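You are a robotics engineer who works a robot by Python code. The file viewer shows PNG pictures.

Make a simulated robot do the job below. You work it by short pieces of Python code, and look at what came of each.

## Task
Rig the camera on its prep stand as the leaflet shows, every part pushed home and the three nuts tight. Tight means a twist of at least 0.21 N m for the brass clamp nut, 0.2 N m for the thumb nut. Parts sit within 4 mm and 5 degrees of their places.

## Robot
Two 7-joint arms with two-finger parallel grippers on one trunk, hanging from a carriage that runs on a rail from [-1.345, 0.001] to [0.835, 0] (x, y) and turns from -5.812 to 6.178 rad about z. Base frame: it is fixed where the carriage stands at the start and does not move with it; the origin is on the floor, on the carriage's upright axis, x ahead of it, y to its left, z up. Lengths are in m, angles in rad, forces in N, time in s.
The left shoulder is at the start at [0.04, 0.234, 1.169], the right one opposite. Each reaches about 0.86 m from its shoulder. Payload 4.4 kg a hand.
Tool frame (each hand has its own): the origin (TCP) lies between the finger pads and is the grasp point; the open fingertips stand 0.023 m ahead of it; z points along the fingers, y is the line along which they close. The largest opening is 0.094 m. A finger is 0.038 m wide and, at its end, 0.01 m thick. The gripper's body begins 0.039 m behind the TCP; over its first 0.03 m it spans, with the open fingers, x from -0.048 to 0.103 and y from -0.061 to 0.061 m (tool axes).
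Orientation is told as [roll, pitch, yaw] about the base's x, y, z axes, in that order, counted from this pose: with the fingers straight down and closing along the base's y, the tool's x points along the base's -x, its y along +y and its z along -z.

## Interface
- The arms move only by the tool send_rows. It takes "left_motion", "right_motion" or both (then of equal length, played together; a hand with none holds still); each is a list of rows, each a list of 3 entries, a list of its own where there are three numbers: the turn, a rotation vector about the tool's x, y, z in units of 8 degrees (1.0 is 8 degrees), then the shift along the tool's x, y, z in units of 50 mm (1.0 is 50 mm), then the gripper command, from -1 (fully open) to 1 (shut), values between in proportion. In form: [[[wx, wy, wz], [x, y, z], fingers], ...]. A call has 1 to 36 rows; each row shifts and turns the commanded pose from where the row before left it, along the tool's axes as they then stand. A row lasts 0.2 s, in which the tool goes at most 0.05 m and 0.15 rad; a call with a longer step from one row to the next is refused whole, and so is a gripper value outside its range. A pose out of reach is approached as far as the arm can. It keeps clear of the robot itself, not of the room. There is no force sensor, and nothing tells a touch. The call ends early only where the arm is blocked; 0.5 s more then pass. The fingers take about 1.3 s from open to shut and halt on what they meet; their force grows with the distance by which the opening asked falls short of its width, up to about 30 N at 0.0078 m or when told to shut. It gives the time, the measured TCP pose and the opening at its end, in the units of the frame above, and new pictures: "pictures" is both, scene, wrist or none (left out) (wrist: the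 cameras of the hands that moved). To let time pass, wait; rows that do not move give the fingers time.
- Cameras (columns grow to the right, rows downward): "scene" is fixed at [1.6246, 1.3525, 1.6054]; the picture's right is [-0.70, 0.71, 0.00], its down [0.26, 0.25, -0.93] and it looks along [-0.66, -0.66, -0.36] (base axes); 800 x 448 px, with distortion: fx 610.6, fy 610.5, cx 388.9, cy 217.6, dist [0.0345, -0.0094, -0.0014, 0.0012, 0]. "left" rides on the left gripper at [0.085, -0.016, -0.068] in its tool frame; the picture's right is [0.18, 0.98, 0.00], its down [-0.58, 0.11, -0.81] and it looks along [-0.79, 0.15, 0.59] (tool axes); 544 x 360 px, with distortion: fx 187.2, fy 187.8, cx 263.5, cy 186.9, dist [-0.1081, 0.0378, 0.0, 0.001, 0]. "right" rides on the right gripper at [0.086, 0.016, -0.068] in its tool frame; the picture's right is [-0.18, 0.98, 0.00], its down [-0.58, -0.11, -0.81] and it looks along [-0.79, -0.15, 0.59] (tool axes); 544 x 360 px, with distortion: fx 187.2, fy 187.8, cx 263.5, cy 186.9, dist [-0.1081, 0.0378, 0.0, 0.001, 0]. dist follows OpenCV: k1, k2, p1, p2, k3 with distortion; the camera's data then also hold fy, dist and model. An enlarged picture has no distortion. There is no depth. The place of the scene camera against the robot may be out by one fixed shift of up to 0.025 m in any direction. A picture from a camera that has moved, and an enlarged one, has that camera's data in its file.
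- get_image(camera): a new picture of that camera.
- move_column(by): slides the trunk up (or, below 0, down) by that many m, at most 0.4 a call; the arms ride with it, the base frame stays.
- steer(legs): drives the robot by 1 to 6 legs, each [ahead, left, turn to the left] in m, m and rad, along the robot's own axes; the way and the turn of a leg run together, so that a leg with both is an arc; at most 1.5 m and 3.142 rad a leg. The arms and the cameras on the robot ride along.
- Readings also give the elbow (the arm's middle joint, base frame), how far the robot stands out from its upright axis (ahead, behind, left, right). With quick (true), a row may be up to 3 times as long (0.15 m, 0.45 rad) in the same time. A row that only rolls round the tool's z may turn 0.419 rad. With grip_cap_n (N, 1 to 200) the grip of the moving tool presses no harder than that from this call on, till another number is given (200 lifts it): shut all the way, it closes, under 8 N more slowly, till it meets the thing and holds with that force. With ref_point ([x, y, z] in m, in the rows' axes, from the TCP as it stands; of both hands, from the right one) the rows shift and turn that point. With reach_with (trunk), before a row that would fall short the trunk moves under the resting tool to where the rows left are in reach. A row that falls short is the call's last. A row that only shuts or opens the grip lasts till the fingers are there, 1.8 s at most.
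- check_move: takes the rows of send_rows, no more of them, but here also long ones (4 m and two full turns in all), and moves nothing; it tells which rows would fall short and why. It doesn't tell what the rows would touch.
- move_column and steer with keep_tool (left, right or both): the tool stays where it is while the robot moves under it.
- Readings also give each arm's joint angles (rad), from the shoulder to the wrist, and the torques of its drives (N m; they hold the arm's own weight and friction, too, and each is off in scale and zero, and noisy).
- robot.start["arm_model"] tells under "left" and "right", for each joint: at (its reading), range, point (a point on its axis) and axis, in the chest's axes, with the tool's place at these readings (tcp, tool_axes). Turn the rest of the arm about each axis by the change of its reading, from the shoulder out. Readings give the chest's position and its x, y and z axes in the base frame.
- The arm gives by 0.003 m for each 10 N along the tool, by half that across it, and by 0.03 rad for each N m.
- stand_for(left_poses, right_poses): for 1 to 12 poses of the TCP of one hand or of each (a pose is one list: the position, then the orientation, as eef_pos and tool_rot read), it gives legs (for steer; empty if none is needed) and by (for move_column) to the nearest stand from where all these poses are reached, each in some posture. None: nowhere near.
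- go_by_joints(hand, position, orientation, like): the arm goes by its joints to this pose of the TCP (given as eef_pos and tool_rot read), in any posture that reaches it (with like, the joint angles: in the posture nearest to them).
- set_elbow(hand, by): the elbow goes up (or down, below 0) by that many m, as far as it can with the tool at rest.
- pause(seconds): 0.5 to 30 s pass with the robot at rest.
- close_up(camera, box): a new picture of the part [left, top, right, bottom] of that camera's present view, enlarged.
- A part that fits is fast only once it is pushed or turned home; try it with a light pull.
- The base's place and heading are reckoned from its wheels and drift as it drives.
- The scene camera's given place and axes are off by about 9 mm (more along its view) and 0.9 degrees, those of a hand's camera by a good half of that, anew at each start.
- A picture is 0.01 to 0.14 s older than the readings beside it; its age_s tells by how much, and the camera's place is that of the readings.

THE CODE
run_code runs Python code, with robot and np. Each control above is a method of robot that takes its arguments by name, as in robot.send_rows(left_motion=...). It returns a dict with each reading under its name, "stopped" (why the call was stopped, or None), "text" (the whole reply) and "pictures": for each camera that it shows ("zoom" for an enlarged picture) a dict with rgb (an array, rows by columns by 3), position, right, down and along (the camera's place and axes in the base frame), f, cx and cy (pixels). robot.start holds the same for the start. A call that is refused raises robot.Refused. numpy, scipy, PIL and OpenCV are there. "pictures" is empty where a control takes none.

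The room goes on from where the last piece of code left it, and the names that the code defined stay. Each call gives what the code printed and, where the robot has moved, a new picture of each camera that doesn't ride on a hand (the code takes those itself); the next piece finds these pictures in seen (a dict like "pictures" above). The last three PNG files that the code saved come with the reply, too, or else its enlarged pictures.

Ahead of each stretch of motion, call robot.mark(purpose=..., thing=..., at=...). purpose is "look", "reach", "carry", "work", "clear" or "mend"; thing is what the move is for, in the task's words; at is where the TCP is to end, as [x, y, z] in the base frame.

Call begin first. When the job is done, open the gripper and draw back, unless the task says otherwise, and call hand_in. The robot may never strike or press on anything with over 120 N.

Request:
begin()

```text
The code runs in /workdir/runs/start0.
clock: 0.0
left_eef_pos: [0.3976, 0.2907, 1.1607]
left_tool_rot: [-0.001, -0.001, 0.0]
left_finger_gap: 0.0941
left_joint angles: [1.527, 1.044, -1.018, 2.142, 1.848, -2.011, 1.155]
left_joint torques: [12.13, 0.54, 6.06, -1.18, 0.06, -0.07, 0.34]
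left_elbow: [0.2508, 0.5457, 1.1771]
right_eef_pos: [0.611, -0.1114, 1.2527]
right_tool_rot: [0.0, 0.0, 0.0]
right_finger_gap: 0.094
right_joint angles: [1.929, 0.3, -1.47, 1.073, -1.358, 1.909, -2.313]
right_joint torques: [25.82, 0.6, 7.02, -2.43, 0.07, 0.17, 0.01]
right_elbow: [0.382, -0.3165, 1.3019]
trunk travel left (down, up): [-0.306, 0.464]
robot x, y, heading: [-0.0012, -0.0038, 0.001]
stands out: [0.666, 0.094, 0.623, 0.39]
chest position: [-0.0005, -0.0003, 1.1686]
chest axes: [[1.0, 0.0, 0.0], [0.0, 1.0, 0.0], [0.0, 0.0, 1.0]]
at 0 s; pictures: scene
```

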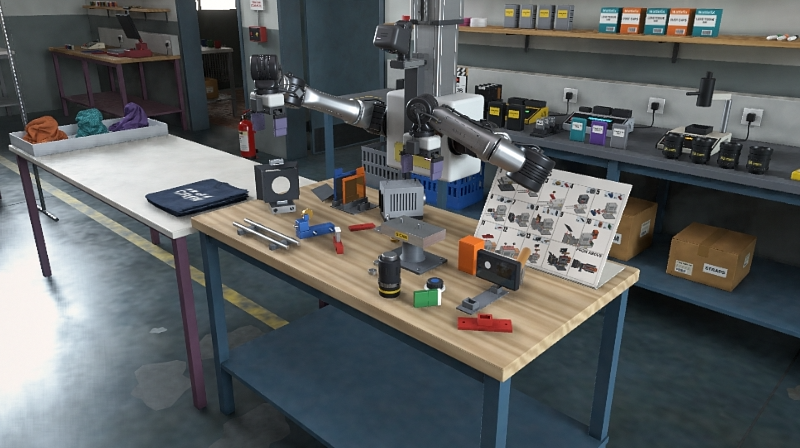

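```python
from PIL import Image
import cv2
def sv(p,name):
    Image.fromarray(np.asarray(p['rgb']).astype(np.uint8)).save(name)
print(robot.start.keys())
print(robot.start['arm_model'])
r=robot.close_up(camera='scene',box=[470,160,640,295]); p=r['pictures']['zoom']; print(p['rgb'].shape); sv(p,'leaf.png')
r=robot.close_up(camera='scene',box=[220,150,400,270]); p=r['pictures']['zoom']; sv(p,'a.png')
r=robot.close_up(camera='scene',box=[350,200,540,345]); p=r['pictures']['zoom']; sv(p,'b.png')
print({k:v for k,v in p.items() if k!='rgb'})
```

```text
dict_keys(['stopped', 'text', 'clock', 'left_eef_pos', 'left_tool_rot', 'left_finger_gap', 'left_joint angles', 'left_joint torques', 'left_elbow', 'right_eef_pos', 'right_tool_rot', 'right_finger_gap', 'right_joint angles', 'right_joint torques', 'right_elbow', 'trunk travel left (down, up)', 'robot x, y, heading', 'stands out', 'chest position', 'chest axes', 'pictures', 'arm_model'])
{'left': {'at': [1.52769, 1.04353, -1.01823, 2.14134, 1.849, -2.0101, 1.15454], 'range': [[-1.15192, 2.96706], [-0.40143, 2.56563], [-2.56563, 2.56563], [0.03491, 2.51327], [-2.86234, 2.86234], [-2.00713, 2.00713], [-3.00197, 3.00197]], 'point': [[0.04, 0.1614, 0.0], [0.04, 0.2344, 0.0], [0.0965, 0.3314, -0.0024], [0.252, 0.5446, 0.0073], [0.3161, 0.4739, 0.0595], [0.3971, 0.2908, 0.1538], [0.3971, 0.2907, 0.0988]], 'axis': [[0.0, -1.0, 0.0], [0.0431, 0.0, 0.9991], [-0.5027, -0.8642, 0.0217], [0.4164, -0.2641, -0.87], [-0.366, 0.8273, -0.4263], [-0.9146, -0.4043, 0.0006], [0.0001, 0.0013, 1.0]], 'slides': [False, False, False, False, False, False, False], 'tcp': [0.3971, 0.2906, -0.0082], 'tool_axes': [[-1.0, 0.0, 0.0001], [0.0, 1.0, -0.0013], [-0.0001, -0.0013, -1.0]]}, 'right': {'at': [1.92807, 0.29967, -1.47027, 1.07373, -1.35717, 1.90939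, -2.31308], 'range': [[-1.15192, 2.96706], [-0.40143, 2.56563], [-2.56563, 2.56563], [0.03491, 2.51327], [-2.86234, 2.86234], [-2.00713, 2.00713], [-3.00197, 3.00197]], 'point': [[0.04, -0.1614, 0.0], [0.04, -0.2343, 0.0], [0.1406, -0.2675, 0.0376], [0.3827, -0.3152, 0.1313], [0.4702, -0.2651, 0.1722], [0.6113, -0.1113, 0.2457], [0.6113, -0.1113, 0.1907]], 'axis': [[0.0, -1.0, 0.0], [0.3498, 0.0, -0.9368], [0.8951, -0.2952, 0.3342], [-0.3758, -0.0959, 0.9217], [0.6378, 0.6948, 0.3323], [-0.7367, 0.6762, 0.0], [0.0001, 0.0001, -1.0]], 'slides': [False, False, False, False, False, False, False], 'tcp': [0.6114, -0.1113, 0.0837], 'tool_axes': [[-1.0, 0.0004, -0.0001], [0.0004, 1.0, 0.0001], [0.0001, 0.0001, -1.0]]}}
(448, 800, 3)
{'position': array([1.6246, 1.3525, 1.6054]), 'right': array([-0.7036,  0.7106,  0.    ]), 'down': array([ 0.2553,  0.2528, -0.9332]), 'along': array([-0.6632, -0.6566, -0.3593]), 'f': 1887.2, 'cx': 227.2, 'cy': 54.2, 'age_s': 0.07}
at 0 s; pictures: leaf.png, a.png, b.png
```

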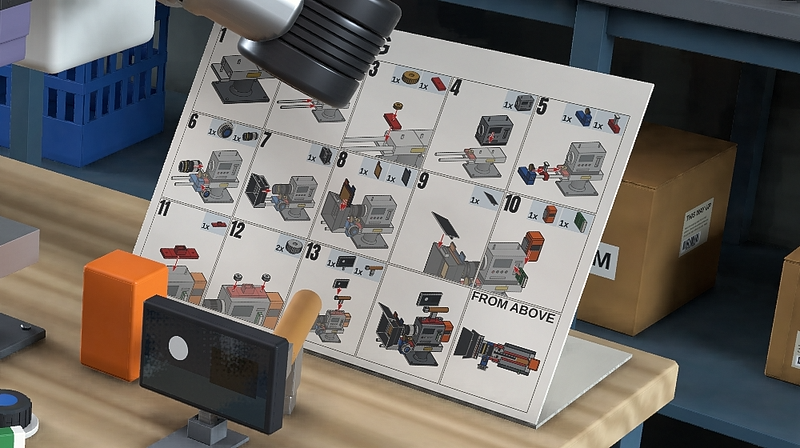

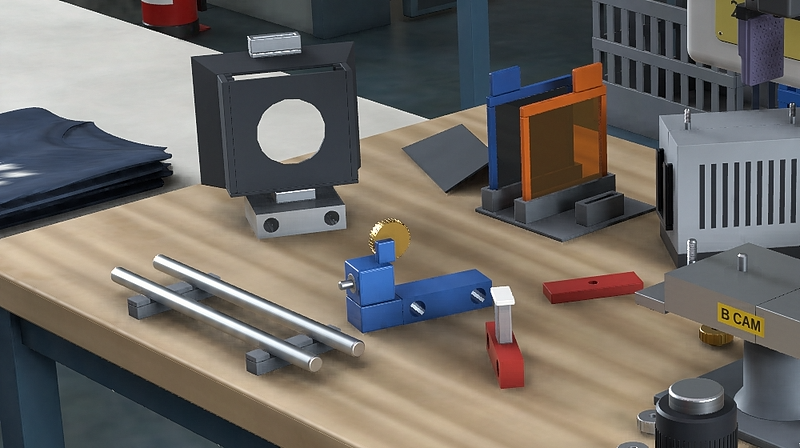

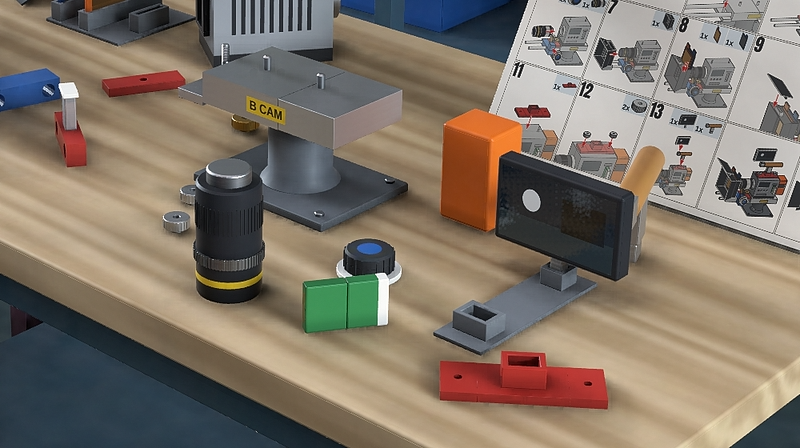

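```python
def zoom(cam,box,name=None):
    r=robot.close_up(camera=cam,box=box); p=r['pictures']['zoom']
    if name: sv(p,name)
    return p
zoom('scene',[495,160,575,210],'l1.png')
zoom('scene',[560,170,640,225],'l2.png')
zoom('scene',[480,190,560,240],'l3.png')
```

```text
at 0 s; pictures: l1.png, l2.png, l3.png
```

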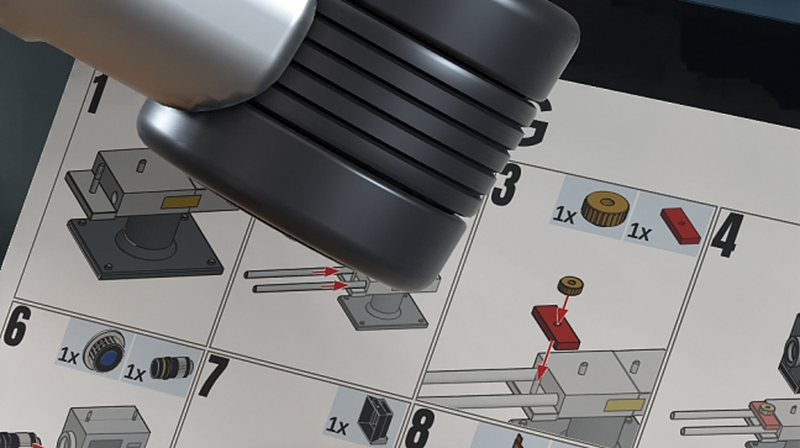

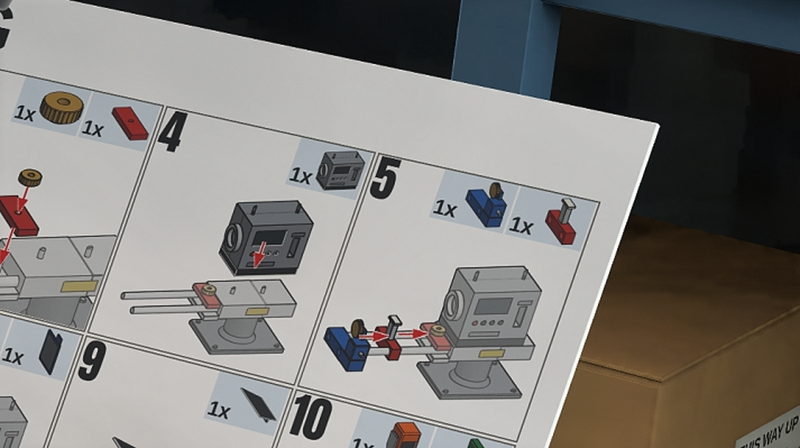

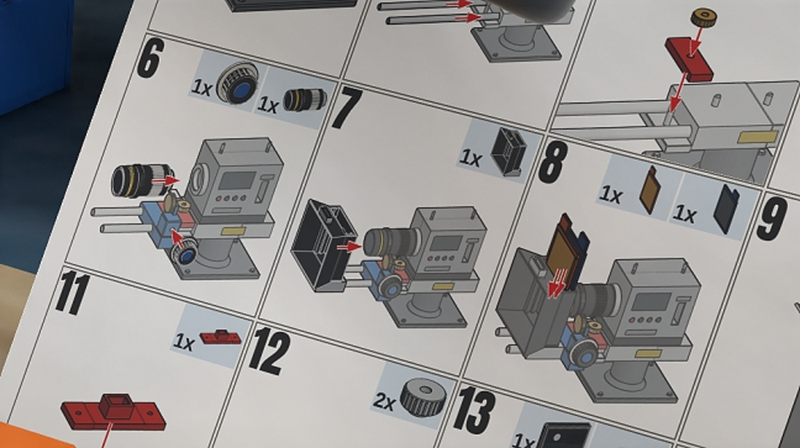

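```python
zoom('scene',[545,200,625,255],'l4.png')
zoom('scene',[470,218,550,268],'l5.png')
zoom('scene',[535,235,615,288],'l6.png')
```

```text
at 0 s; pictures: l4.png, l5.png, l6.png
```

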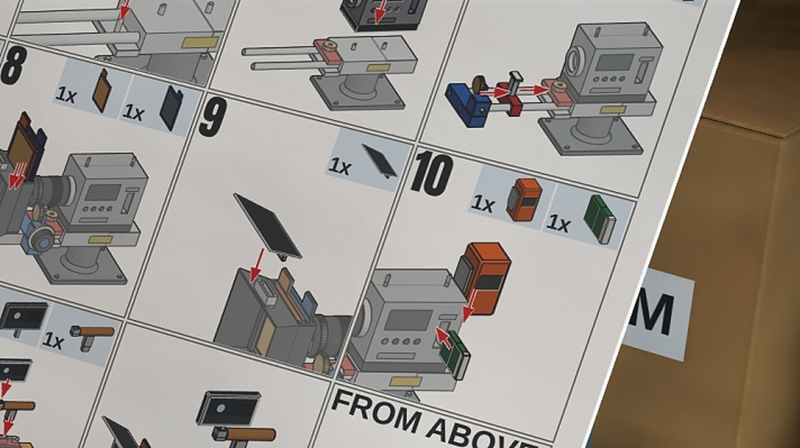

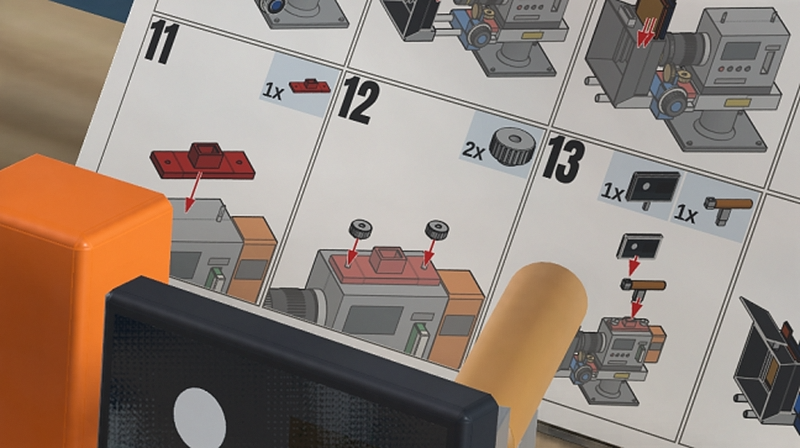

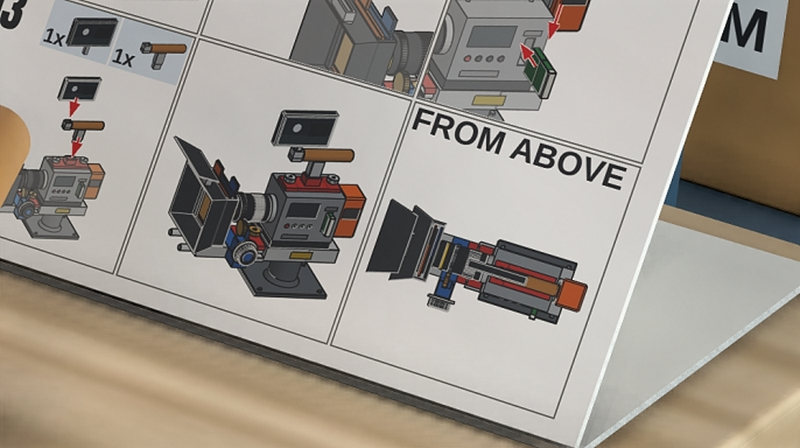

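```python
for c in ['left','right']:
    r=robot.get_image(camera=c); p=r['pictures'][c]; print({k:v for k,v in p.items() if k!='rgb'})
    im=Image.fromarray(p['rgb']).resize((1088,720),Image.LANCZOS); im.save(c+'.png')
```

```text
{'position': array([0.3121, 0.2749, 1.2298]), 'right': array([-1.830e-01,  9.831e-01, -9.000e-04]), 'down': array([0.5819, 0.1091, 0.8058]), 'along': array([ 0.7923,  0.147 , -0.5921]), 'f': 187.2, 'cx': 263.5, 'cy': 186.9, 'fy': 187.8, 'dist': array([-0.1081,  0.0378,  0.    ,  0.001 ,  0.    ]), 'model': 'radial', 'age_s': 0.042}
{'position': array([ 0.5265, -0.094 ,  1.3211]), 'right': array([0.1845, 0.9828, 0.    ]), 'down': array([ 0.5795, -0.1088,  0.8078]), 'along': array([ 0.7938, -0.149 , -0.5895]), 'f': 187.2, 'cx': 263.5, 'cy': 186.9, 'fy': 187.8, 'dist': array([-0.1081,  0.0378,  0.    ,  0.001 ,  0.    ]), 'model': 'radial', 'age_s': 0.051}
at 0 s; pictures: left.png, right.png
```

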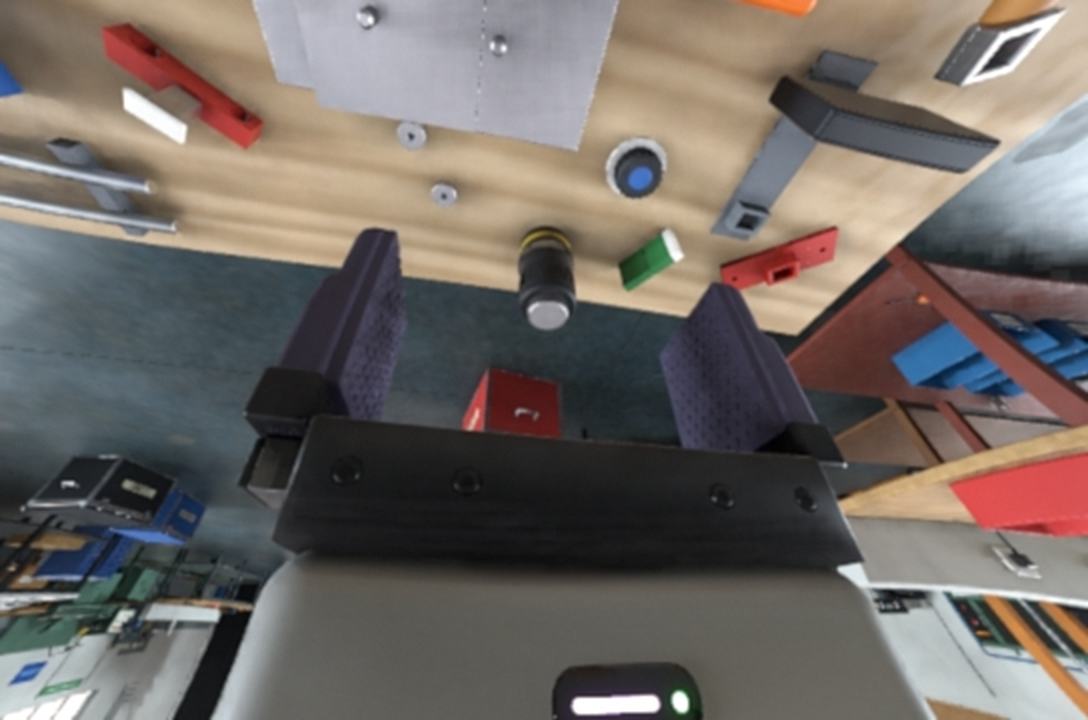

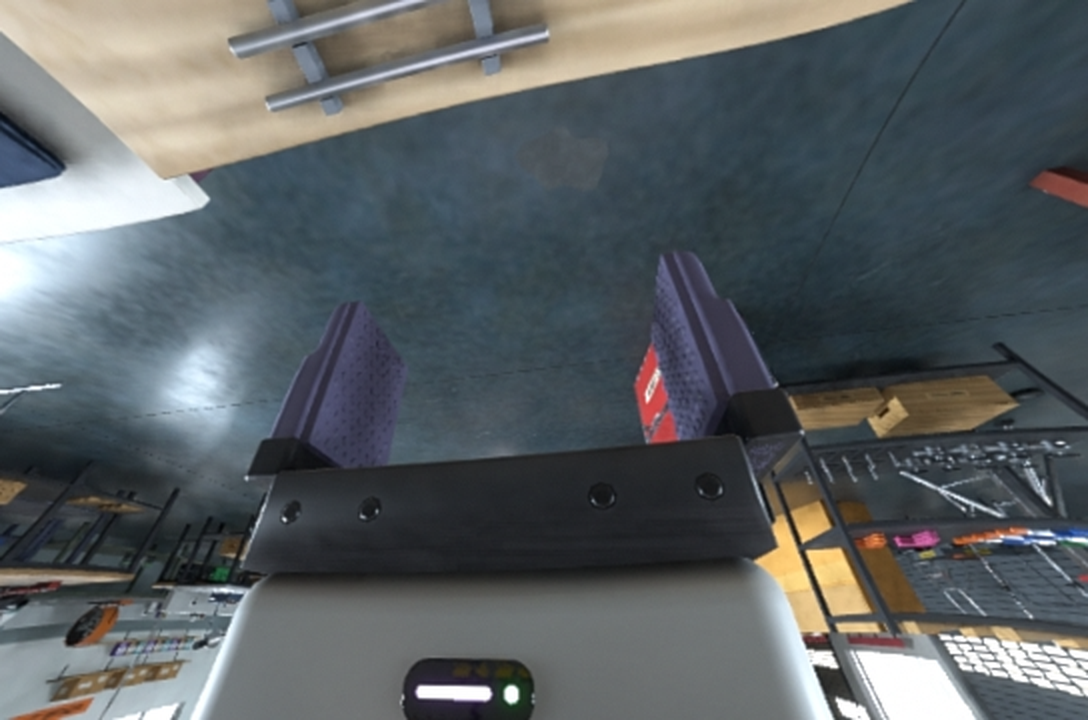

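```python
import time
zoom('scene',[365,205,465,280],'s1.png')
zoom('scene',[355,170,455,230],'s2.png')
zoom('scene',[445,225,555,305],'s3.png')
```

```text
at 0 s; pictures: s1.png, s2.png, s3.png
```

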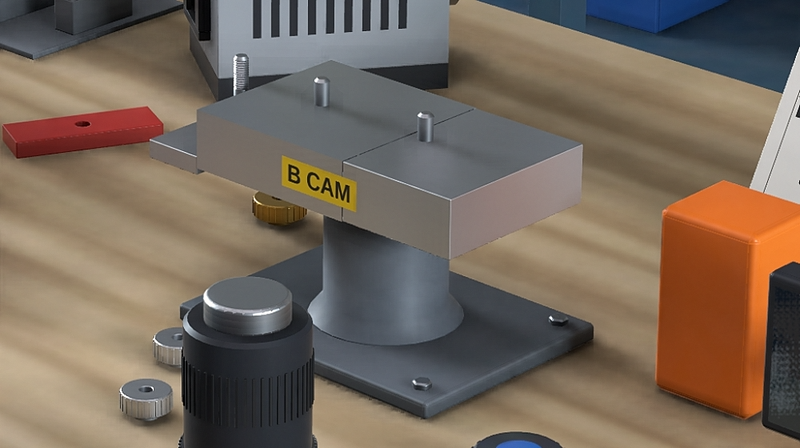

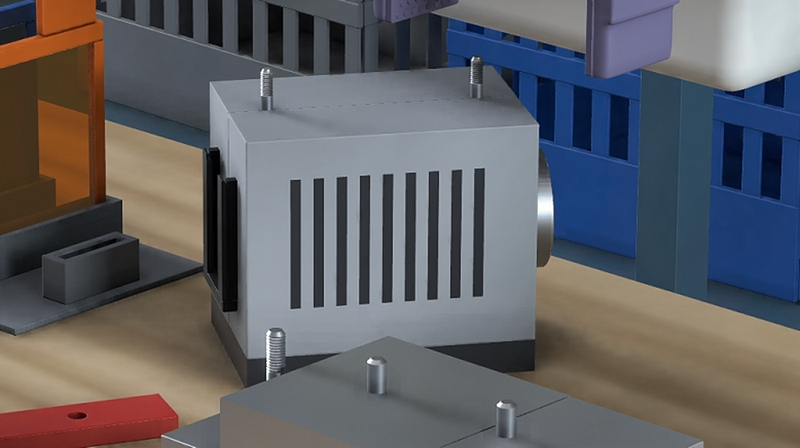

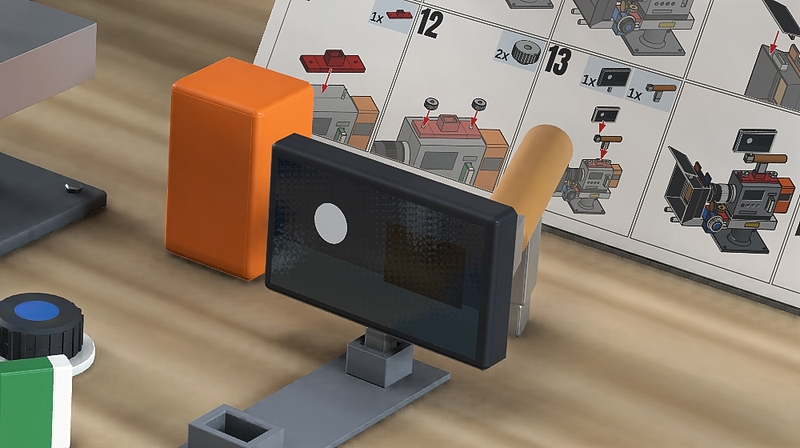

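```python
zoom('scene',[235,155,335,220],'s1.png')
zoom('scene',[300,160,390,218],'s2.png')
zoom('scene',[280,200,380,260],'s3.png')
```

```text
at 0 s; pictures: s1.png, s2.png, s3.png
```

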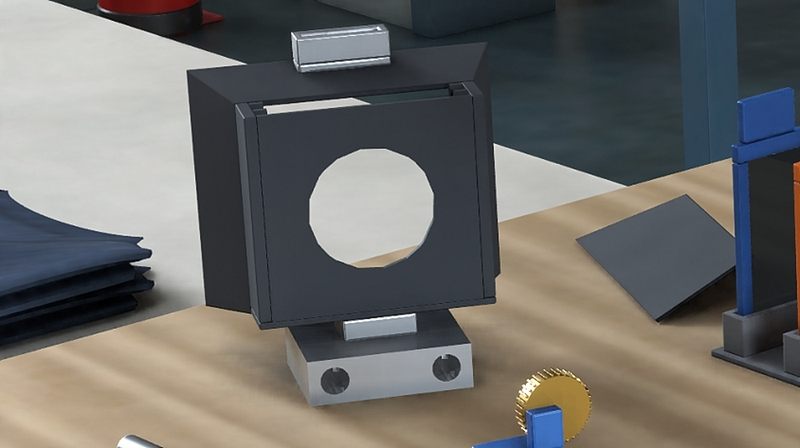

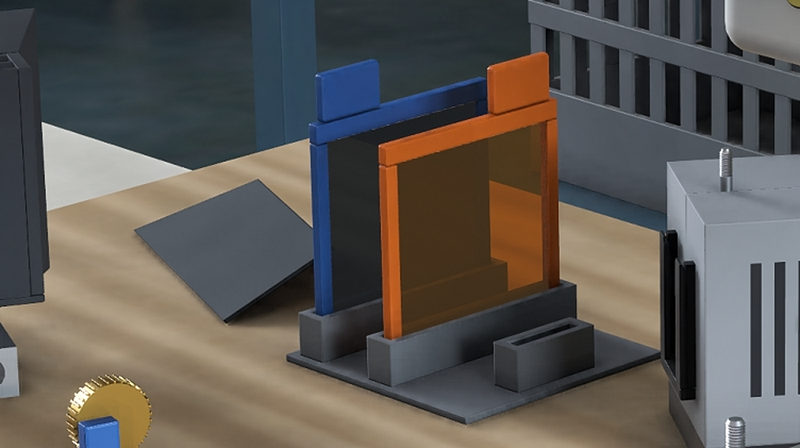

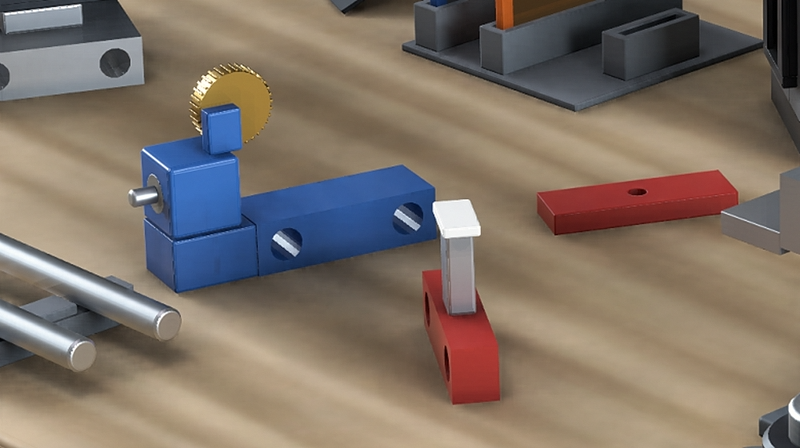

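```python
import pickle, os
from scipy.spatial.transform import Rotation as Rot, Slerp
from scipy.optimize import least_squares
np.set_printoptions(precision=4,suppress=True,linewidth=150)
R0=np.diag([-1.,1,-1])
def rpy2R(r): return Rot.from_euler('xyz',r).as_matrix()@R0
def R2rpy(R): return Rot.from_matrix(R@R0.T).as_euler('xyz')
S=dict(robot.start)
P={}
def pose(h,s=None):
    s=s or S
    return np.array(s[h+'_eef_pos'],float), rpy2R(s[h+'_tool_rot'])
def zoom(cam,box,name=None):
    r=robot.close_up(camera=cam,box=[float(b) for b in box]); p=r['pictures']['zoom']; p['cam']=cam; p['box']=box
    if cam!='scene':
        s=r if cam+'_eef_pos' in r else S
        p['tp'],p['tR']=pose(cam,s)
    if name: sv(p,name+'.png'); P[name]=p
    return p
r=robot.close_up(camera='left',box=[110,0,330,130]); print(r.keys()); print(r['text']); print(r['pictures']['zoom']['rgb'].shape)
zoom('left',[115,0,325,120],'L0a'); zoom('left',[250,50,440,175],'L0b'); zoom('left',[350,0,544,128],'L0c')
print({k:v for k,v in P['L0a'].items() if k!='rgb'})
```

```text
dict_keys(['stopped', 'text', '2.28 times; it has an f, cx and cy of its own', 'pictures'])
2.28 times; it has an f, cx and cy of its own
(358, 544, 3)
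{'position': array([0.3121, 0.2749, 1.2298]), 'right': array([-0.183 ,  0.9831, -0.0009]), 'down': array([0.5819, 0.1091, 0.8058]), 'along': array([ 0.7923,  0.147 , -0.5921]), 'f': 447.4, 'cx': 385.4, 'cy': 501.3, 'age_s': 0.042, 'cam': 'left', 'box': [115, 0, 325, 120], 'tp': array([0.3976, 0.2907, 1.1607]), 'tR': array([[-1.   ,  0.   ,  0.001],
       [ 0.   ,  1.   , -0.001],
       [-0.001, -0.001, -1.   ]])}
at 0 s; pictures: L0a.png, L0b.png, L0c.png
```

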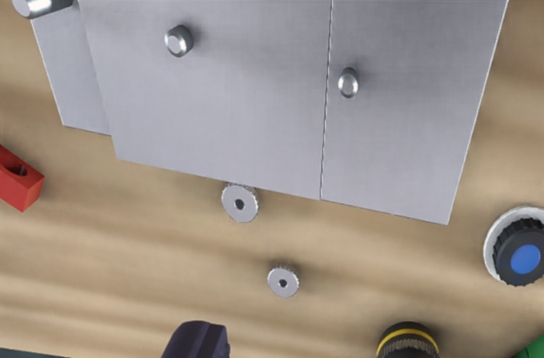

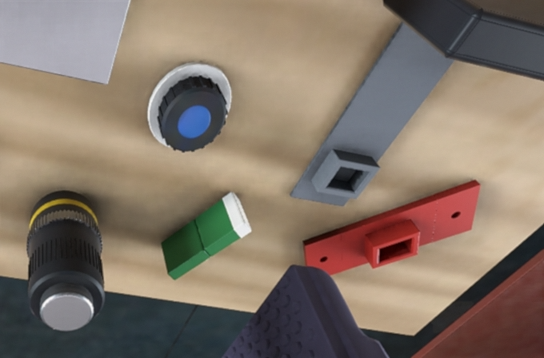

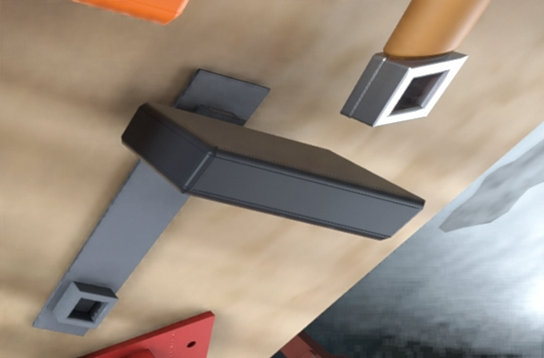

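```python
def camR(p): 
    M=np.array([p['right'],p['down'],p['along']]).T
    U,_,Vt=np.linalg.svd(M); return U@Vt
def norm_uv(p,u,v):
    if 'dist' in p and p['dist'] is not None:
        K=np.array([[p['f'],0,p['cx']],[0,p.get('fy',p['f']),p['cy']],[0,0,1]])
        x=cv2.undistortPointsIter(np.array([[[u,v]]],float),K,np.array(p['dist'],float),None,None,(3,100,1e-9))[0,0]
        return np.array([x[0],x[1],1])
    return np.array([(u-p['cx'])/p['f'],(v-p['cy'])/p['f'],1])
CORR={}
def campose(p):
    C=np.array(p['position'],float); R=camR(p)
    c=CORR.get(p.get('cam'))
    if c is not None:
        C=C+R@c[3:6]; R=R@Rot.from_rotvec(c[:3]).as_matrix()
    return C,R
def ray(p,u,v):
    if isinstance(p,str): p=P[p]
    C,R=campose(p); d=R@norm_uv(p,u,v); return C,d/np.linalg.norm(d)
def proj(p,X):
    if isinstance(p,str): p=P[p]
    C,R=campose(p); x=(np.atleast_2d(X)-C)@R; xn=x[:,:2]/x[:,2:]
    if 'dist' in p and p['dist'] is not None:
        k1,k2,p1,p2,k3=p['dist']; r2=(xn**2).sum(1); a,b=xn.T
        g=1+k1*r2+k2*r2**2+k3*r2**3
        xn=np.c_[a*g+2*p1*a*b+p2*(r2+2*a*a), b*g+p1*(r2+2*b*b)+2*p2*a*b]
    o=np.c_[xn[:,0]*p['f']+p['cx'], xn[:,1]*p.get('fy',p['f'])+p['cy']]
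    return o[0] if np.ndim(X)==1 else o
def tri(*obs):
    A=np.zeros((3,3));b=np.zeros(3);rs=[ray(*o) for o in obs]
    for C,d in rs:
        M=np.eye(3)-np.outer(d,d);A+=M;b+=M@C
    X=np.linalg.solve(A,b)
    return X,np.round([1000*np.linalg.norm(np.cross(X-C,d)) for C,d in rs],2)
def onz(p,u,v,z):
    C,d=ray(p,u,v); return C+d*(z-C[2])/d[2]
def onplane(p,u,v,X0,n):
    C,d=ray(p,u,v); return C+d*((np.array(X0)-C)@n)/(d@n)
for n,b in dict(Sst=[365,205,465,280],Scam=[355,170,455,230],Smon=[445,225,555,305],Smb=[235,155,335,220],Sfil=[300,160,390,218],Sff=[280,200,380,260],Sa=[220,150,400,270],Sb=[350,200,540,345]).items():
    P[n]=zoom('scene',b)
print('pin1',tri(('Sst',322,80),('L0a',177,43)))
print('pin2',tri(('Sst',425,114),('L0a',348,86)))
print('corner rear',tri(('Sst',450,199),('L0a',449,224)))
print('corner front',tri(('Sst',197,110),('L0a',117,158)))
print('ledge',tri(('Sst',150,141),('L0a',62,125)))
print('nut1',tri(('Sst',146,389),('L0a',283,283)))
print('wheel',tri(('Sb',370,248),('L0b',194,121)))
print('lens',tri(('Sb',228,168),('L0b',67,312)))
print('plate hole',tri(('Sb',458,376),('L0b',324,259)))
print('plate hole',tri(('Sb',588,383),('L0b',456,215)))
print('holder corner',tri(('Sb',434,333),('L0b',291,193)))
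zoom('scene',[365,245,465,320],'Slens'); zoom('scene',[440,275,540,345],'Spl'); zoom('scene',[222,205,322,262],'Srod')
```

```text
pin1 (array([0.3748, 0.1812, 0.9403]), array([8.48, 8.48]))
pin2 (array([0.3766, 0.2578, 0.9449]), array([11.95, 11.95]))
corner rear (array([0.4299, 0.3238, 0.9362]), array([13.26, 13.26]))
corner front (array([0.4284, 0.1397, 0.9285]), array([4.29, 4.29]))
ledge (array([0.4268, 0.1021, 0.901 ]), array([3.1, 3.1]))
nut1 (array([0.5366, 0.2173, 0.8365]), array([6.46, 6.46]))
wheel (array([0.4744, 0.409 , 0.8532]), array([13.7, 13.7]))
lens (array([0.5935, 0.343 , 0.9444]), array([7.99, 7.99]))
plate hole (array([0.5757, 0.5884, 0.8449]), array([15.26, 15.26]))
plate hole (array([0.5095, 0.6653, 0.8471]), array([17.3, 17.3]))
holder corner (array([0.5235, 0.523 , 0.8356]), array([15.29, 15.29]))
at 0 s; pictures: Slens.png, Spl.png, Srod.png
```

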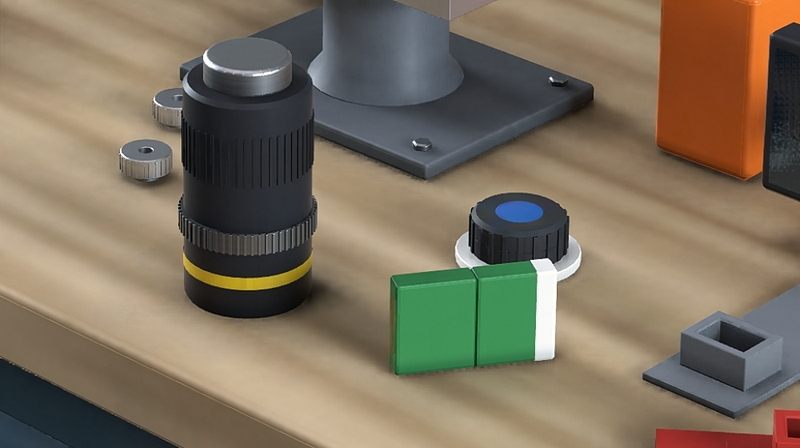

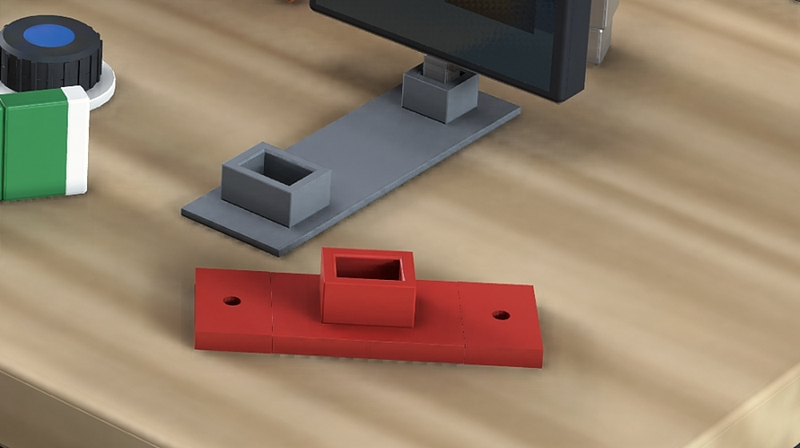

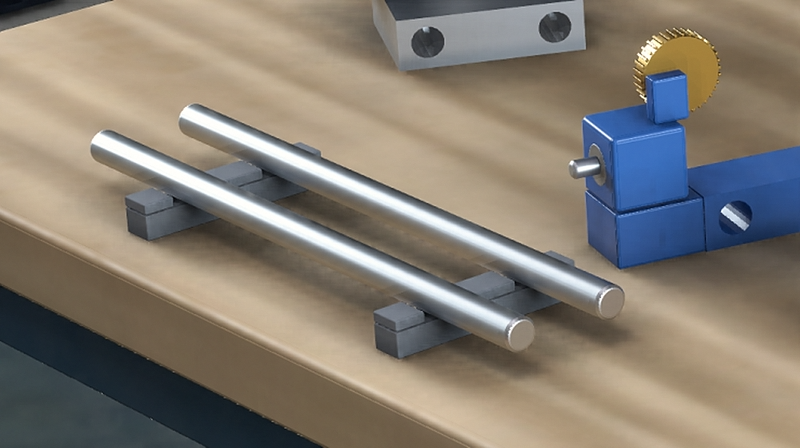

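```python
for c in ['left','right']:
  for i in range(2):
    r=robot.get_image(camera=c); p=r['pictures'][c]
    print(r['text'])
    tp,tR=pose(c); print(tR.T@(p['position']-tp)); print(tR.T@camR(p))
print(r.keys())
zoom('scene',[385,120,465,185],'SLh'); zoom('scene',[235,85,315,145],'SRh'); zoom('scene',[340,0,540,215],'Srob')
```

```text
taken
[ 0.0854 -0.0159 -0.0692]
[[ 0.183  -0.5828 -0.7918]
 [ 0.9831  0.1083  0.1476]
 [-0.0003 -0.8054  0.5928]]
taken
[ 0.0854 -0.0159 -0.0692]
[[ 0.183  -0.5828 -0.7918]
 [ 0.9831  0.1083  0.1476]
 [-0.0003 -0.8054  0.5928]]
taken
[ 0.0845  0.0174 -0.0684]
[[-0.1845 -0.5794 -0.7939]
 [ 0.9828 -0.1088 -0.149 ]
 [-0.     -0.8077  0.5896]]
taken
[ 0.0845  0.0174 -0.0684]
[[-0.1845 -0.5794 -0.7939]
 [ 0.9828 -0.1088 -0.149 ]
 [-0.     -0.8077  0.5896]]
dict_keys(['stopped', 'text', 'taken', 'pictures'])
at 0 s; pictures: SLh.png, SRh.png, Srob.png
```

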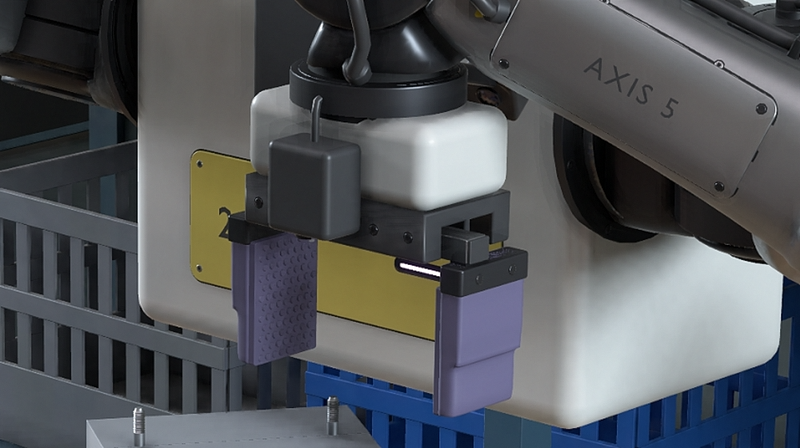

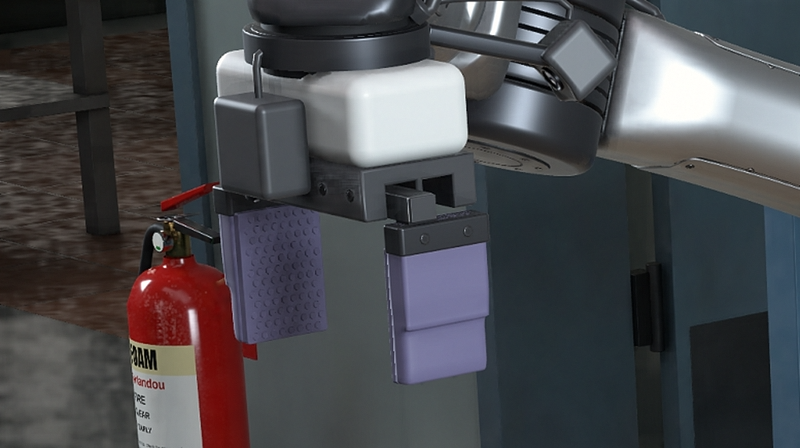

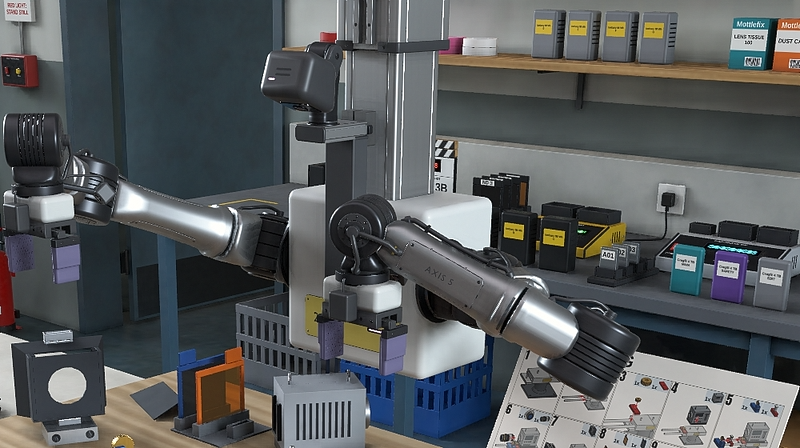

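```python
def sheet(names,out,cols=2,scale=1.0):
    ims=[np.asarray(P[n]['rgb']) for n in names]
    H=max(i.shape[0] for i in ims);W=max(i.shape[1] for i in ims)
    rows=(len(ims)+cols-1)//cols
    M=np.zeros((H*rows,W*cols,3),np.uint8)
    for k,i in enumerate(ims): M[(k//cols)*H:(k//cols)*H+i.shape[0],(k%cols)*W:(k%cols)*W+i.shape[1]]=i
    if scale!=1: M=cv2.resize(M,None,fx=scale,fy=scale,interpolation=cv2.INTER_CUBIC)
    Image.fromarray(M).save(out+'.png')
def zq(name,cam,box):
    P[name]=zoom(cam,box); return P[name]
zq('Lf1','left',[110,105,270,225]); zq('Lf2','left',[300,125,460,235]); zq('Rf1','right',[105,140,260,245]); zq('Rf2','right',[280,115,440,230])
sheet(['Lf1','Lf2','Rf1','Rf2'],'fing')
zq('R0a','right',[105,0,195,60]); zq('R0b','right',[195,0,285,60]); zq('L0d','left',[0,55,110,128]); zq('L0e','left',[35,0,155,80])
sheet(['R0a','R0b','L0d','L0e'],'rods')
for n in ['Lf1','Lf2','Rf1','Rf2','R0a','R0b','L0d','L0e']: print(n,P[n]['rgb'].shape,P[n]['f'])
```

```text
Lf1 (358, 544, 3) 521.8
Lf2 (358, 544, 3) 566.1
Rf1 (358, 544, 3) 596.9
Rf2 (358, 544, 3) 543.3
R0a (358, 544, 3) 986.8
R0b (358, 544, 3) 966.8
L0d (358, 544, 3) 828.8
L0e (358, 544, 3) 757.6
at 0 s; pictures: fing.png, rods.png
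```

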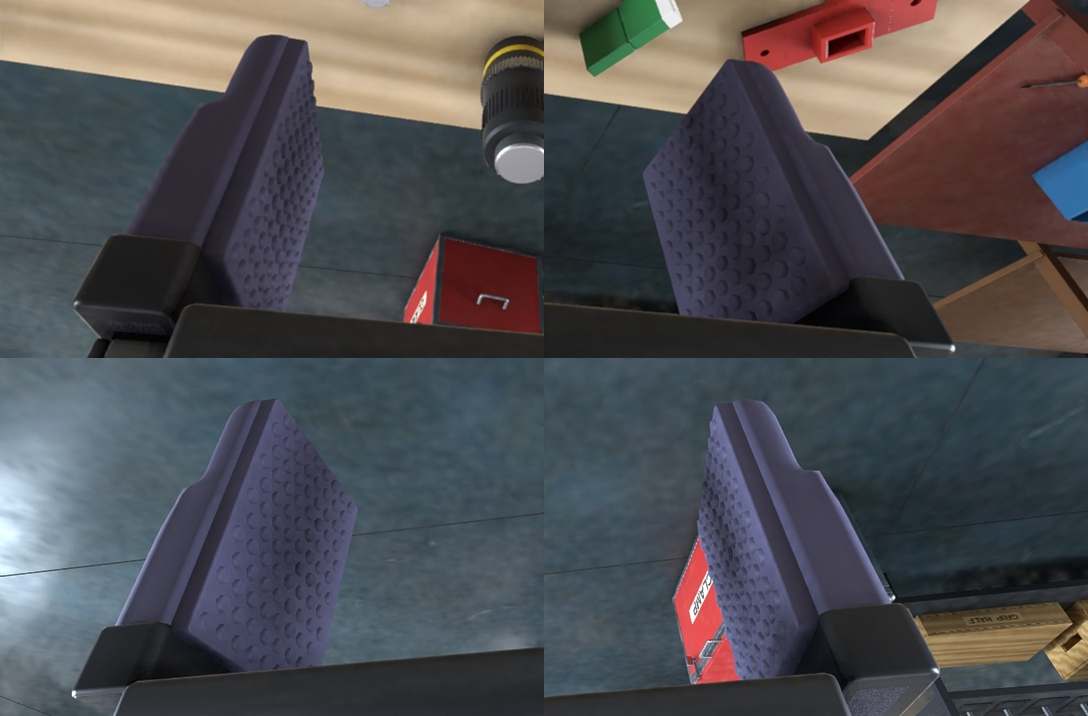

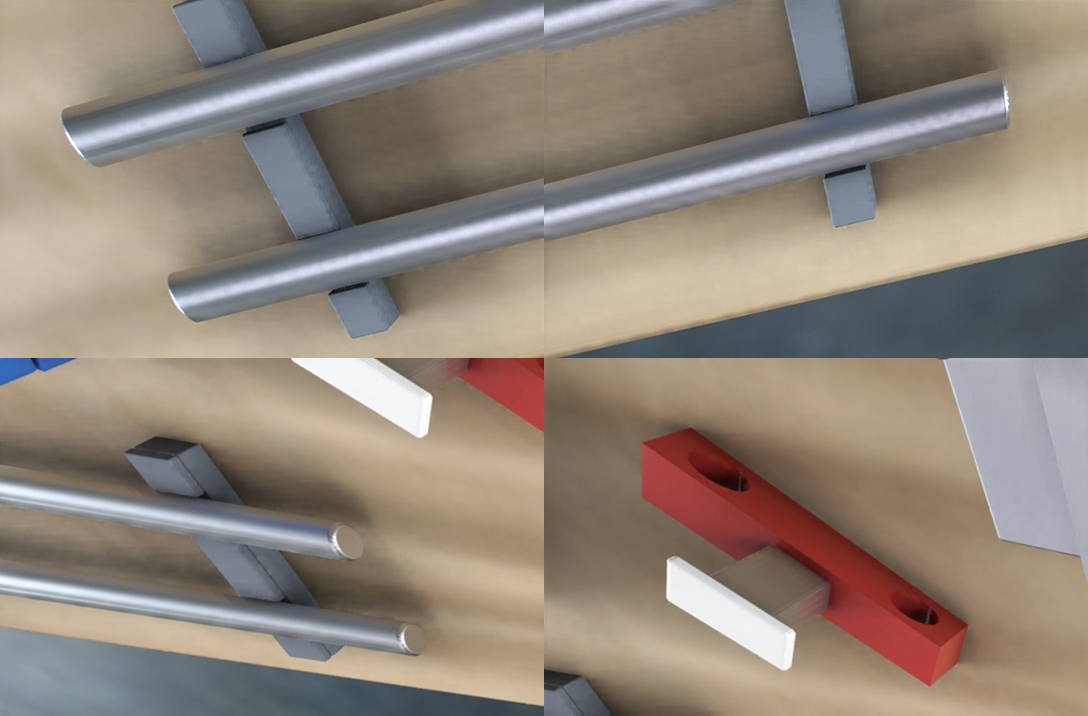

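```python
OBS={}
def ob(name,*o):
    OBS.setdefault(name,[]); OBS[name]+=list(o)
ob('pin1',('Sst',322,80),('L0a',177,43))
ob('pin2',('Sst',425,114),('L0a',348,86))
ob('st_rear_px',('Sst',450,199),('L0a',449,224))
ob('st_front_px',('Sst',197,110),('L0a',117,158))
ob('ledge_px',('Sst',150,141),('L0a',62,125),('L0e',999-544,539-358))
ob('st_seam_px',('Sst',343,161),('L0a',321,200))
ob('tnut1',('Sst',146,389),('L0a',283,283))
ob('wheel',('Slens',517,212),('L0b',194,121))
ob('lens',('Slens',247,54),('L0b',67,312))
ob('plh1',('Spl',232,301),('L0b',324,259))
ob('plh2',('Spl',501,315),('L0b',456,215))
ob('hold1',('Spl',181,210),('L0b',291,193))
ob('rodA_p',('Srod',611,302),('L0d',347,542-358))
ob('rodB_p',('Srod',521,335),('L0d',413,639-358),('R0b',1007-544,99))
ob('rodB_m',('Srod',101,146),('R0a',181,298))
ob('rodA_m',('Srod',189,120),('R0a',77,139))
ob('rack1',('Srod',125,196),('R0a',352,338))
ob('rack2',('Srod',374,311),('R0b',835-544,227),('L0d',292,655-358))
ob('ls1',('Sff',452,360),('L0e',931-544,686-358))
# finger pad tip corners: (pic,u,v,hand pic for pose,sx,sy)
FOB=[('Lf1',307,40,'left',1,-1),('Lf1',324,172,'left',-1,-1),('Lf2',727-544,60,'left',1,1),('Lf2',643-544,174,'left',-1,1),
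     ('Rf1',277,400-358,'right',1,-1),('Rf1',357,507-358,'right',-1,-1),('Rf2',714-544,405-358,'right',1,1),
     ('SLh',252,365,'left',-1,-1),('SLh',316,352,'left',1,-1),('SRh',247,345,'right',-1,-1),('SRh',327,329,'right',1,-1),
     ('SLh',434,413,'left',-1,1),('SRh',394,381,'right',-1,1)]
S0=dict(robot.start)
def BA(verbose=True):
    names=list(OBS); cams=['scene','left','right']
    X0=np.array([tri(*OBS[n])[0] for n in names])
    x0=np.r_[np.concatenate([CORR.get(c,np.zeros(6)) for c in cams]),0.019,0,0.023,X0.ravel()]
    def res(x):
        for i,c in enumerate(cams): CORR[c]=x[6*i:6*i+6]
        a,b,c_=x[18:21]; X=x[21:].reshape(-1,3); r=[]
        for n,Xn in zip(names,X):
            for (pn,u,v) in OBS[n]: r+=list((proj(pn,Xn)-[u,v])/1.5)
        for pn,u,v,h,sx,sy in FOB:
            tp,tR=pose(h,S0); r+=list((proj(pn,tp+tR@np.array([sx*a,sy*(0.047+b),c_]))-[u,v])/3)
        r+=list(x[0:3]/0.012)+list(x[3:6]/0.02)
        for i in (1,2): r+=list(x[6*i:6*i+3]/0.007)+list(x[6*i+3:6*i+6]/0.004)
        r+=[(a-0.019)/0.001,b/0.001,(c_-0.023)/0.001]
        return np.array(r)
    s=least_squares(res,x0,loss='soft_l1',x_scale=0.01); res(s.x)
    X=s.x[21:].reshape(-1,3); LM=dict(zip(names,X))
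    if verbose:
        print(CORR,s.x[18:21])
        for n in names: print(n,LM[n],[np.round(proj(pn,LM[n])-[u,v],1).tolist() for pn,u,v in OBS[n]])
        a,b,c_=s.x[18:21]
        for pn,u,v,h,sx,sy in FOB:
            tp,tR=pose(h,S0); print(pn,np.round(proj(pn,tp+tR@np.array([sx*a,sy*(0.047+b),c_]))-[u,v],1))
    return LM
LM=BA()
```

```text
{'scene': array([ 0.0103,  0.0099,  0.0048,  0.0022, -0.0105, -0.0169]), 'left': array([ 0.0009, -0.0066, -0.0001, -0.0071,  0.0007,  0.0021]), 'right': array([ 0.0075,  0.0126,  0.0026,  0.0015, -0.0032, -0.0055])} [0.0186 0.0009 0.023 ]
pin1 [0.3658 0.1908 0.9749] [[1.2, 0.4], [-0.8, 0.4]]
pin2 [0.3662 0.26   0.9752] [[0.5, 0.1], [-0.4, 0.2]]
st_rear_px [0.4153 0.3198 0.9617] [[1.1, 0.1], [-1.1, 0.4]]
st_front_px [0.4156 0.1503 0.9619] [[-0.1, -0.1], [0.1, -0.1]]
ledge_px [0.4155 0.1153 0.9357] [[-1.0, -0.6], [1.0, 0.2], [-0.0, -0.5]]
st_seam_px [0.4159 0.2507 0.9621] [[0.1, 0.0], [-0.1, 0.0]]
tnut1 [0.519  0.2174 0.8641] [[-0.2, -0.1], [0.3, -0.2]]
wheel [0.461  0.402  0.8738] [[0.4, 0.0], [-0.6, 0.2]]
lens [0.5686 0.3336 0.9662] [[0.1, 0.0], [-0.2, 0.1]]
plh1 [0.562  0.5798 0.8581] [[-0.2, 0.0], [0.4, -0.1]]
plh2 [0.4998 0.6601 0.8584] [[-0.2, 0.1], [0.4, -0.0]]
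hold1 [0.5099 0.5145 0.8519] [[0.1, -0.0], [-0.3, 0.1]]
rodA_p [ 0.5515 -0.0803  0.8702] [[0.0, 0.0], [-0.0, 0.0]]
rodB_p [ 0.5964 -0.0805  0.8697] [[-0.3, -0.3], [0.3, -0.3], [0.0, -0.0]]
rodB_m [ 0.5967 -0.3803  0.8697] [[0.7, 0.3], [-0.3, 0.5]]
rodA_m [ 0.5517 -0.3809  0.8696] [[-0.1, -0.0], [0.0, -0.1]]
rack1 [ 0.6197 -0.3265  0.8678] [[0.1, 0.0], [-0.0, 0.1]]
rack2 [ 0.6195 -0.1471  0.8668] [[-0.3, 1.1], [0.7, -0.6], [-1.4, 1.2]]
ls1 [0.4953 0.0352 0.8716] [[-2.6, -1.8], [2.7, -1.8]]
Lf1 [0.4 1.7]
Lf1 [-1.   2.4]
Lf2 [ 0.9 -1.8]
Lf2 [-0.1 -1.2]
Rf1 [ 0.3 -1.9]
Rf1 [-0.5  0.8]
Rf2 [-0.5  0.9]
SLh [1.8 1.2]
SLh [-1.2 -3.9]
SRh [ 1.7 -0.9]
SRh [0.  0.6]
SLh [-1.1  1.1]
SRh [-0.5  1. ]
at 0 s; pictures: none, as the robot has not moved
```

```python
del OBS['ls1']; LM=BA(False)
ZT=0.85
def pz(n,pic,pts,z): print(n,[np.round(onz(pic,u,v,z),4).tolist() for u,v in pts])
def height(pic,bot,top,z0=None):
    B=onz(pic,*bot,ZT if z0 is None else z0); C,d=ray(pic,*top)
    t=((B-C)[:2]@d[:2])/(d[:2]@d[:2]); return B,(C+t*d)
pz('stand top','Sst',[(197,110),(331,60),(583,145),(450,199)],0.962)
print('stand slab',height('Sst',(450,199),(449,258),0.962))
pz('base plate','Sst',[(426,419),(594,337)],ZT)
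print('stud', onplane('Sst',241,56,[0.366,0,0],np.array([1.,0,0])))
pz('brass','Sst',[(279,205)],ZT+0.012)
pz('clamp top','Sff',[(537,193),(554,211),(738,189),(720,170),(637,192)],ZT+0.01)
print('clamp h',height('Sff',(554,235),(554,211)))
print('cam',height('Scam',(247,386),(246,141)),height('Scam',(534,370),(538,125)))
pz('cam top','Scam',[(246,141),(538,125),(492,67),(210,82)],0.96)
print('ff',height('Sff',(178,293),(174,241)),height('Sff',(436,238),(435,187)))
print('ls',height('Sff',(452,404),(452,360)),height('Sff',(500,400),(499,356)))
print('mb',height('Smb',(310,406),(307,361)),height('Smb',(474,387),(472,344)))
pz('filters base','Sfil',[(286,360),(467,424),(662,355)],ZT)
pz('flag','Sfil',[(224,323),(134,230),(259,180)],ZT)
print('batt',height('Smon',(250,281),(257,108)),height('Smon',(165,250),(171,87)))
print('card',height('Slens',(397,375),(397,285)),height('Slens',(555,359),(556,270)))
pz('handle','Smon',[(520,335),(548,150)],ZT)
pz('table','Spl',[(0,375),(130,448),(700,448),(800,372)],ZT)
r=robot.get_image(camera='scene'); P['S']=r['pictures']['scene']; P['S']['cam']='scene'
pz('table corners','S',[(191,219),(502,368),(640,268),(330,178)],ZT)
pz('leaflet','S',[(597,289),(470,245),(628,266)],ZT)
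print(height('S',(597,289),(632,185)))
```

```text
stand top [[0.416, 0.1508, 0.962], [0.3157, 0.15, 0.962], [0.3184, 0.3214, 0.962], [0.4163, 0.32, 0.962]]
stand slab (array([0.4163, 0.32  , 0.962 ]), array([0.4163, 0.3201, 0.9316]))
base plate [[0.4282, 0.3178, 0.85], [0.2978, 0.3163, 0.85]]
stud [0.366  0.1332 0.9733]
brass [[0.303, 0.1007, 0.862]]
clamp top [[0.3226, -0.1006, 0.86], [0.3326, -0.0782, 0.86], [0.2548, -0.0375, 0.86], [0.2433, -0.061, 0.86], [0.2898, -0.0683, 0.86]]
clamp h (array([ 0.3358, -0.0751,  0.85  ]), array([ 0.3356, -0.0749,  0.8618]))
cam (array([ 0.1889, -0.0577,  0.85  ]), array([ 0.189 , -0.0577,  0.972 ])) (array([0.0782, 0.0263, 0.85  ]), array([0.0785, 0.026 , 0.9729]))
cam top [[0.1623, -0.0839, 0.96], [0.0475, -0.0007, 0.96], [-0.0088, -0.08, 0.96], [0.1067, -0.1634, 0.96]]
ff (array([ 0.4979, -0.1439,  0.85  ]), array([ 0.4983, -0.1442,  0.8748])) (array([ 0.3755, -0.1111,  0.85  ]), array([ 0.3753, -0.1109,  0.8749]))
ls (array([0.494 , 0.0343, 0.85  ]), array([0.4935, 0.0347, 0.8699])) (array([0.4773, 0.0457, 0.85  ]), array([0.4772, 0.0458, 0.87  ]))
mb (array([ 0.4186, -0.4109,  0.85  ]), array([ 0.4185, -0.4108,  0.8754])) (array([ 0.3395, -0.3717,  0.85  ]), array([ 0.3393, -0.3715,  0.8746]))
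filters base [[0.2172, -0.3184, 0.85], [0.2174, -0.1876, 0.85], [0.0839, -0.1906, 0.85]]
flag [[0.2022, -0.3832, 0.85], [0.137, -0.5346, 0.85], [0.0325, -0.555, 0.85]]
batt (array([0.3209, 0.4291, 0.85  ]), array([0.3215, 0.4283, 0.9465])) (array([0.3219, 0.3747, 0.85  ]), array([0.3222, 0.3743, 0.9425]))
card (array([0.5815, 0.4362, 0.85  ]), array([0.5819, 0.4357, 0.8936])) (array([0.5229, 0.4763, 0.85  ]), array([0.5234, 0.4756, 0.8934]))
handle [[0.2773, 0.5627, 0.85], [0.0699, 0.4483, 0.85]]
table [[0.6543, 0.5425, 0.85], [0.6597, 0.6091, 0.85], [0.5164, 0.7575, 0.85], [0.4447, 0.7567, 0.85]]
table corners [[0.6511, -0.5756, 0.85], [0.649, 0.7511, 0.85], [-0.0584, 0.7511, 0.85], [-0.0285, -0.6048, 0.85]]
leaflet [[0.1552, 0.7241, 0.85], [0.1484, 0.2883, 0.85], [-0.0476, 0.7201, 0.85]]
(array([0.1552, 0.7241, 0.85  ]), array([0.1369, 0.7703, 1.1538]))
at 0 s; pictures: none, as the robot has not moved
```

```python
zoom('scene',[568,250,614,278],'k1'); zoom('scene',[546,243,586,276],'k2'); zoom('scene',[524,204,564,236],'k3')
```

```text
at 0 s; pictures: k1.png, k2.png, k3.png
```

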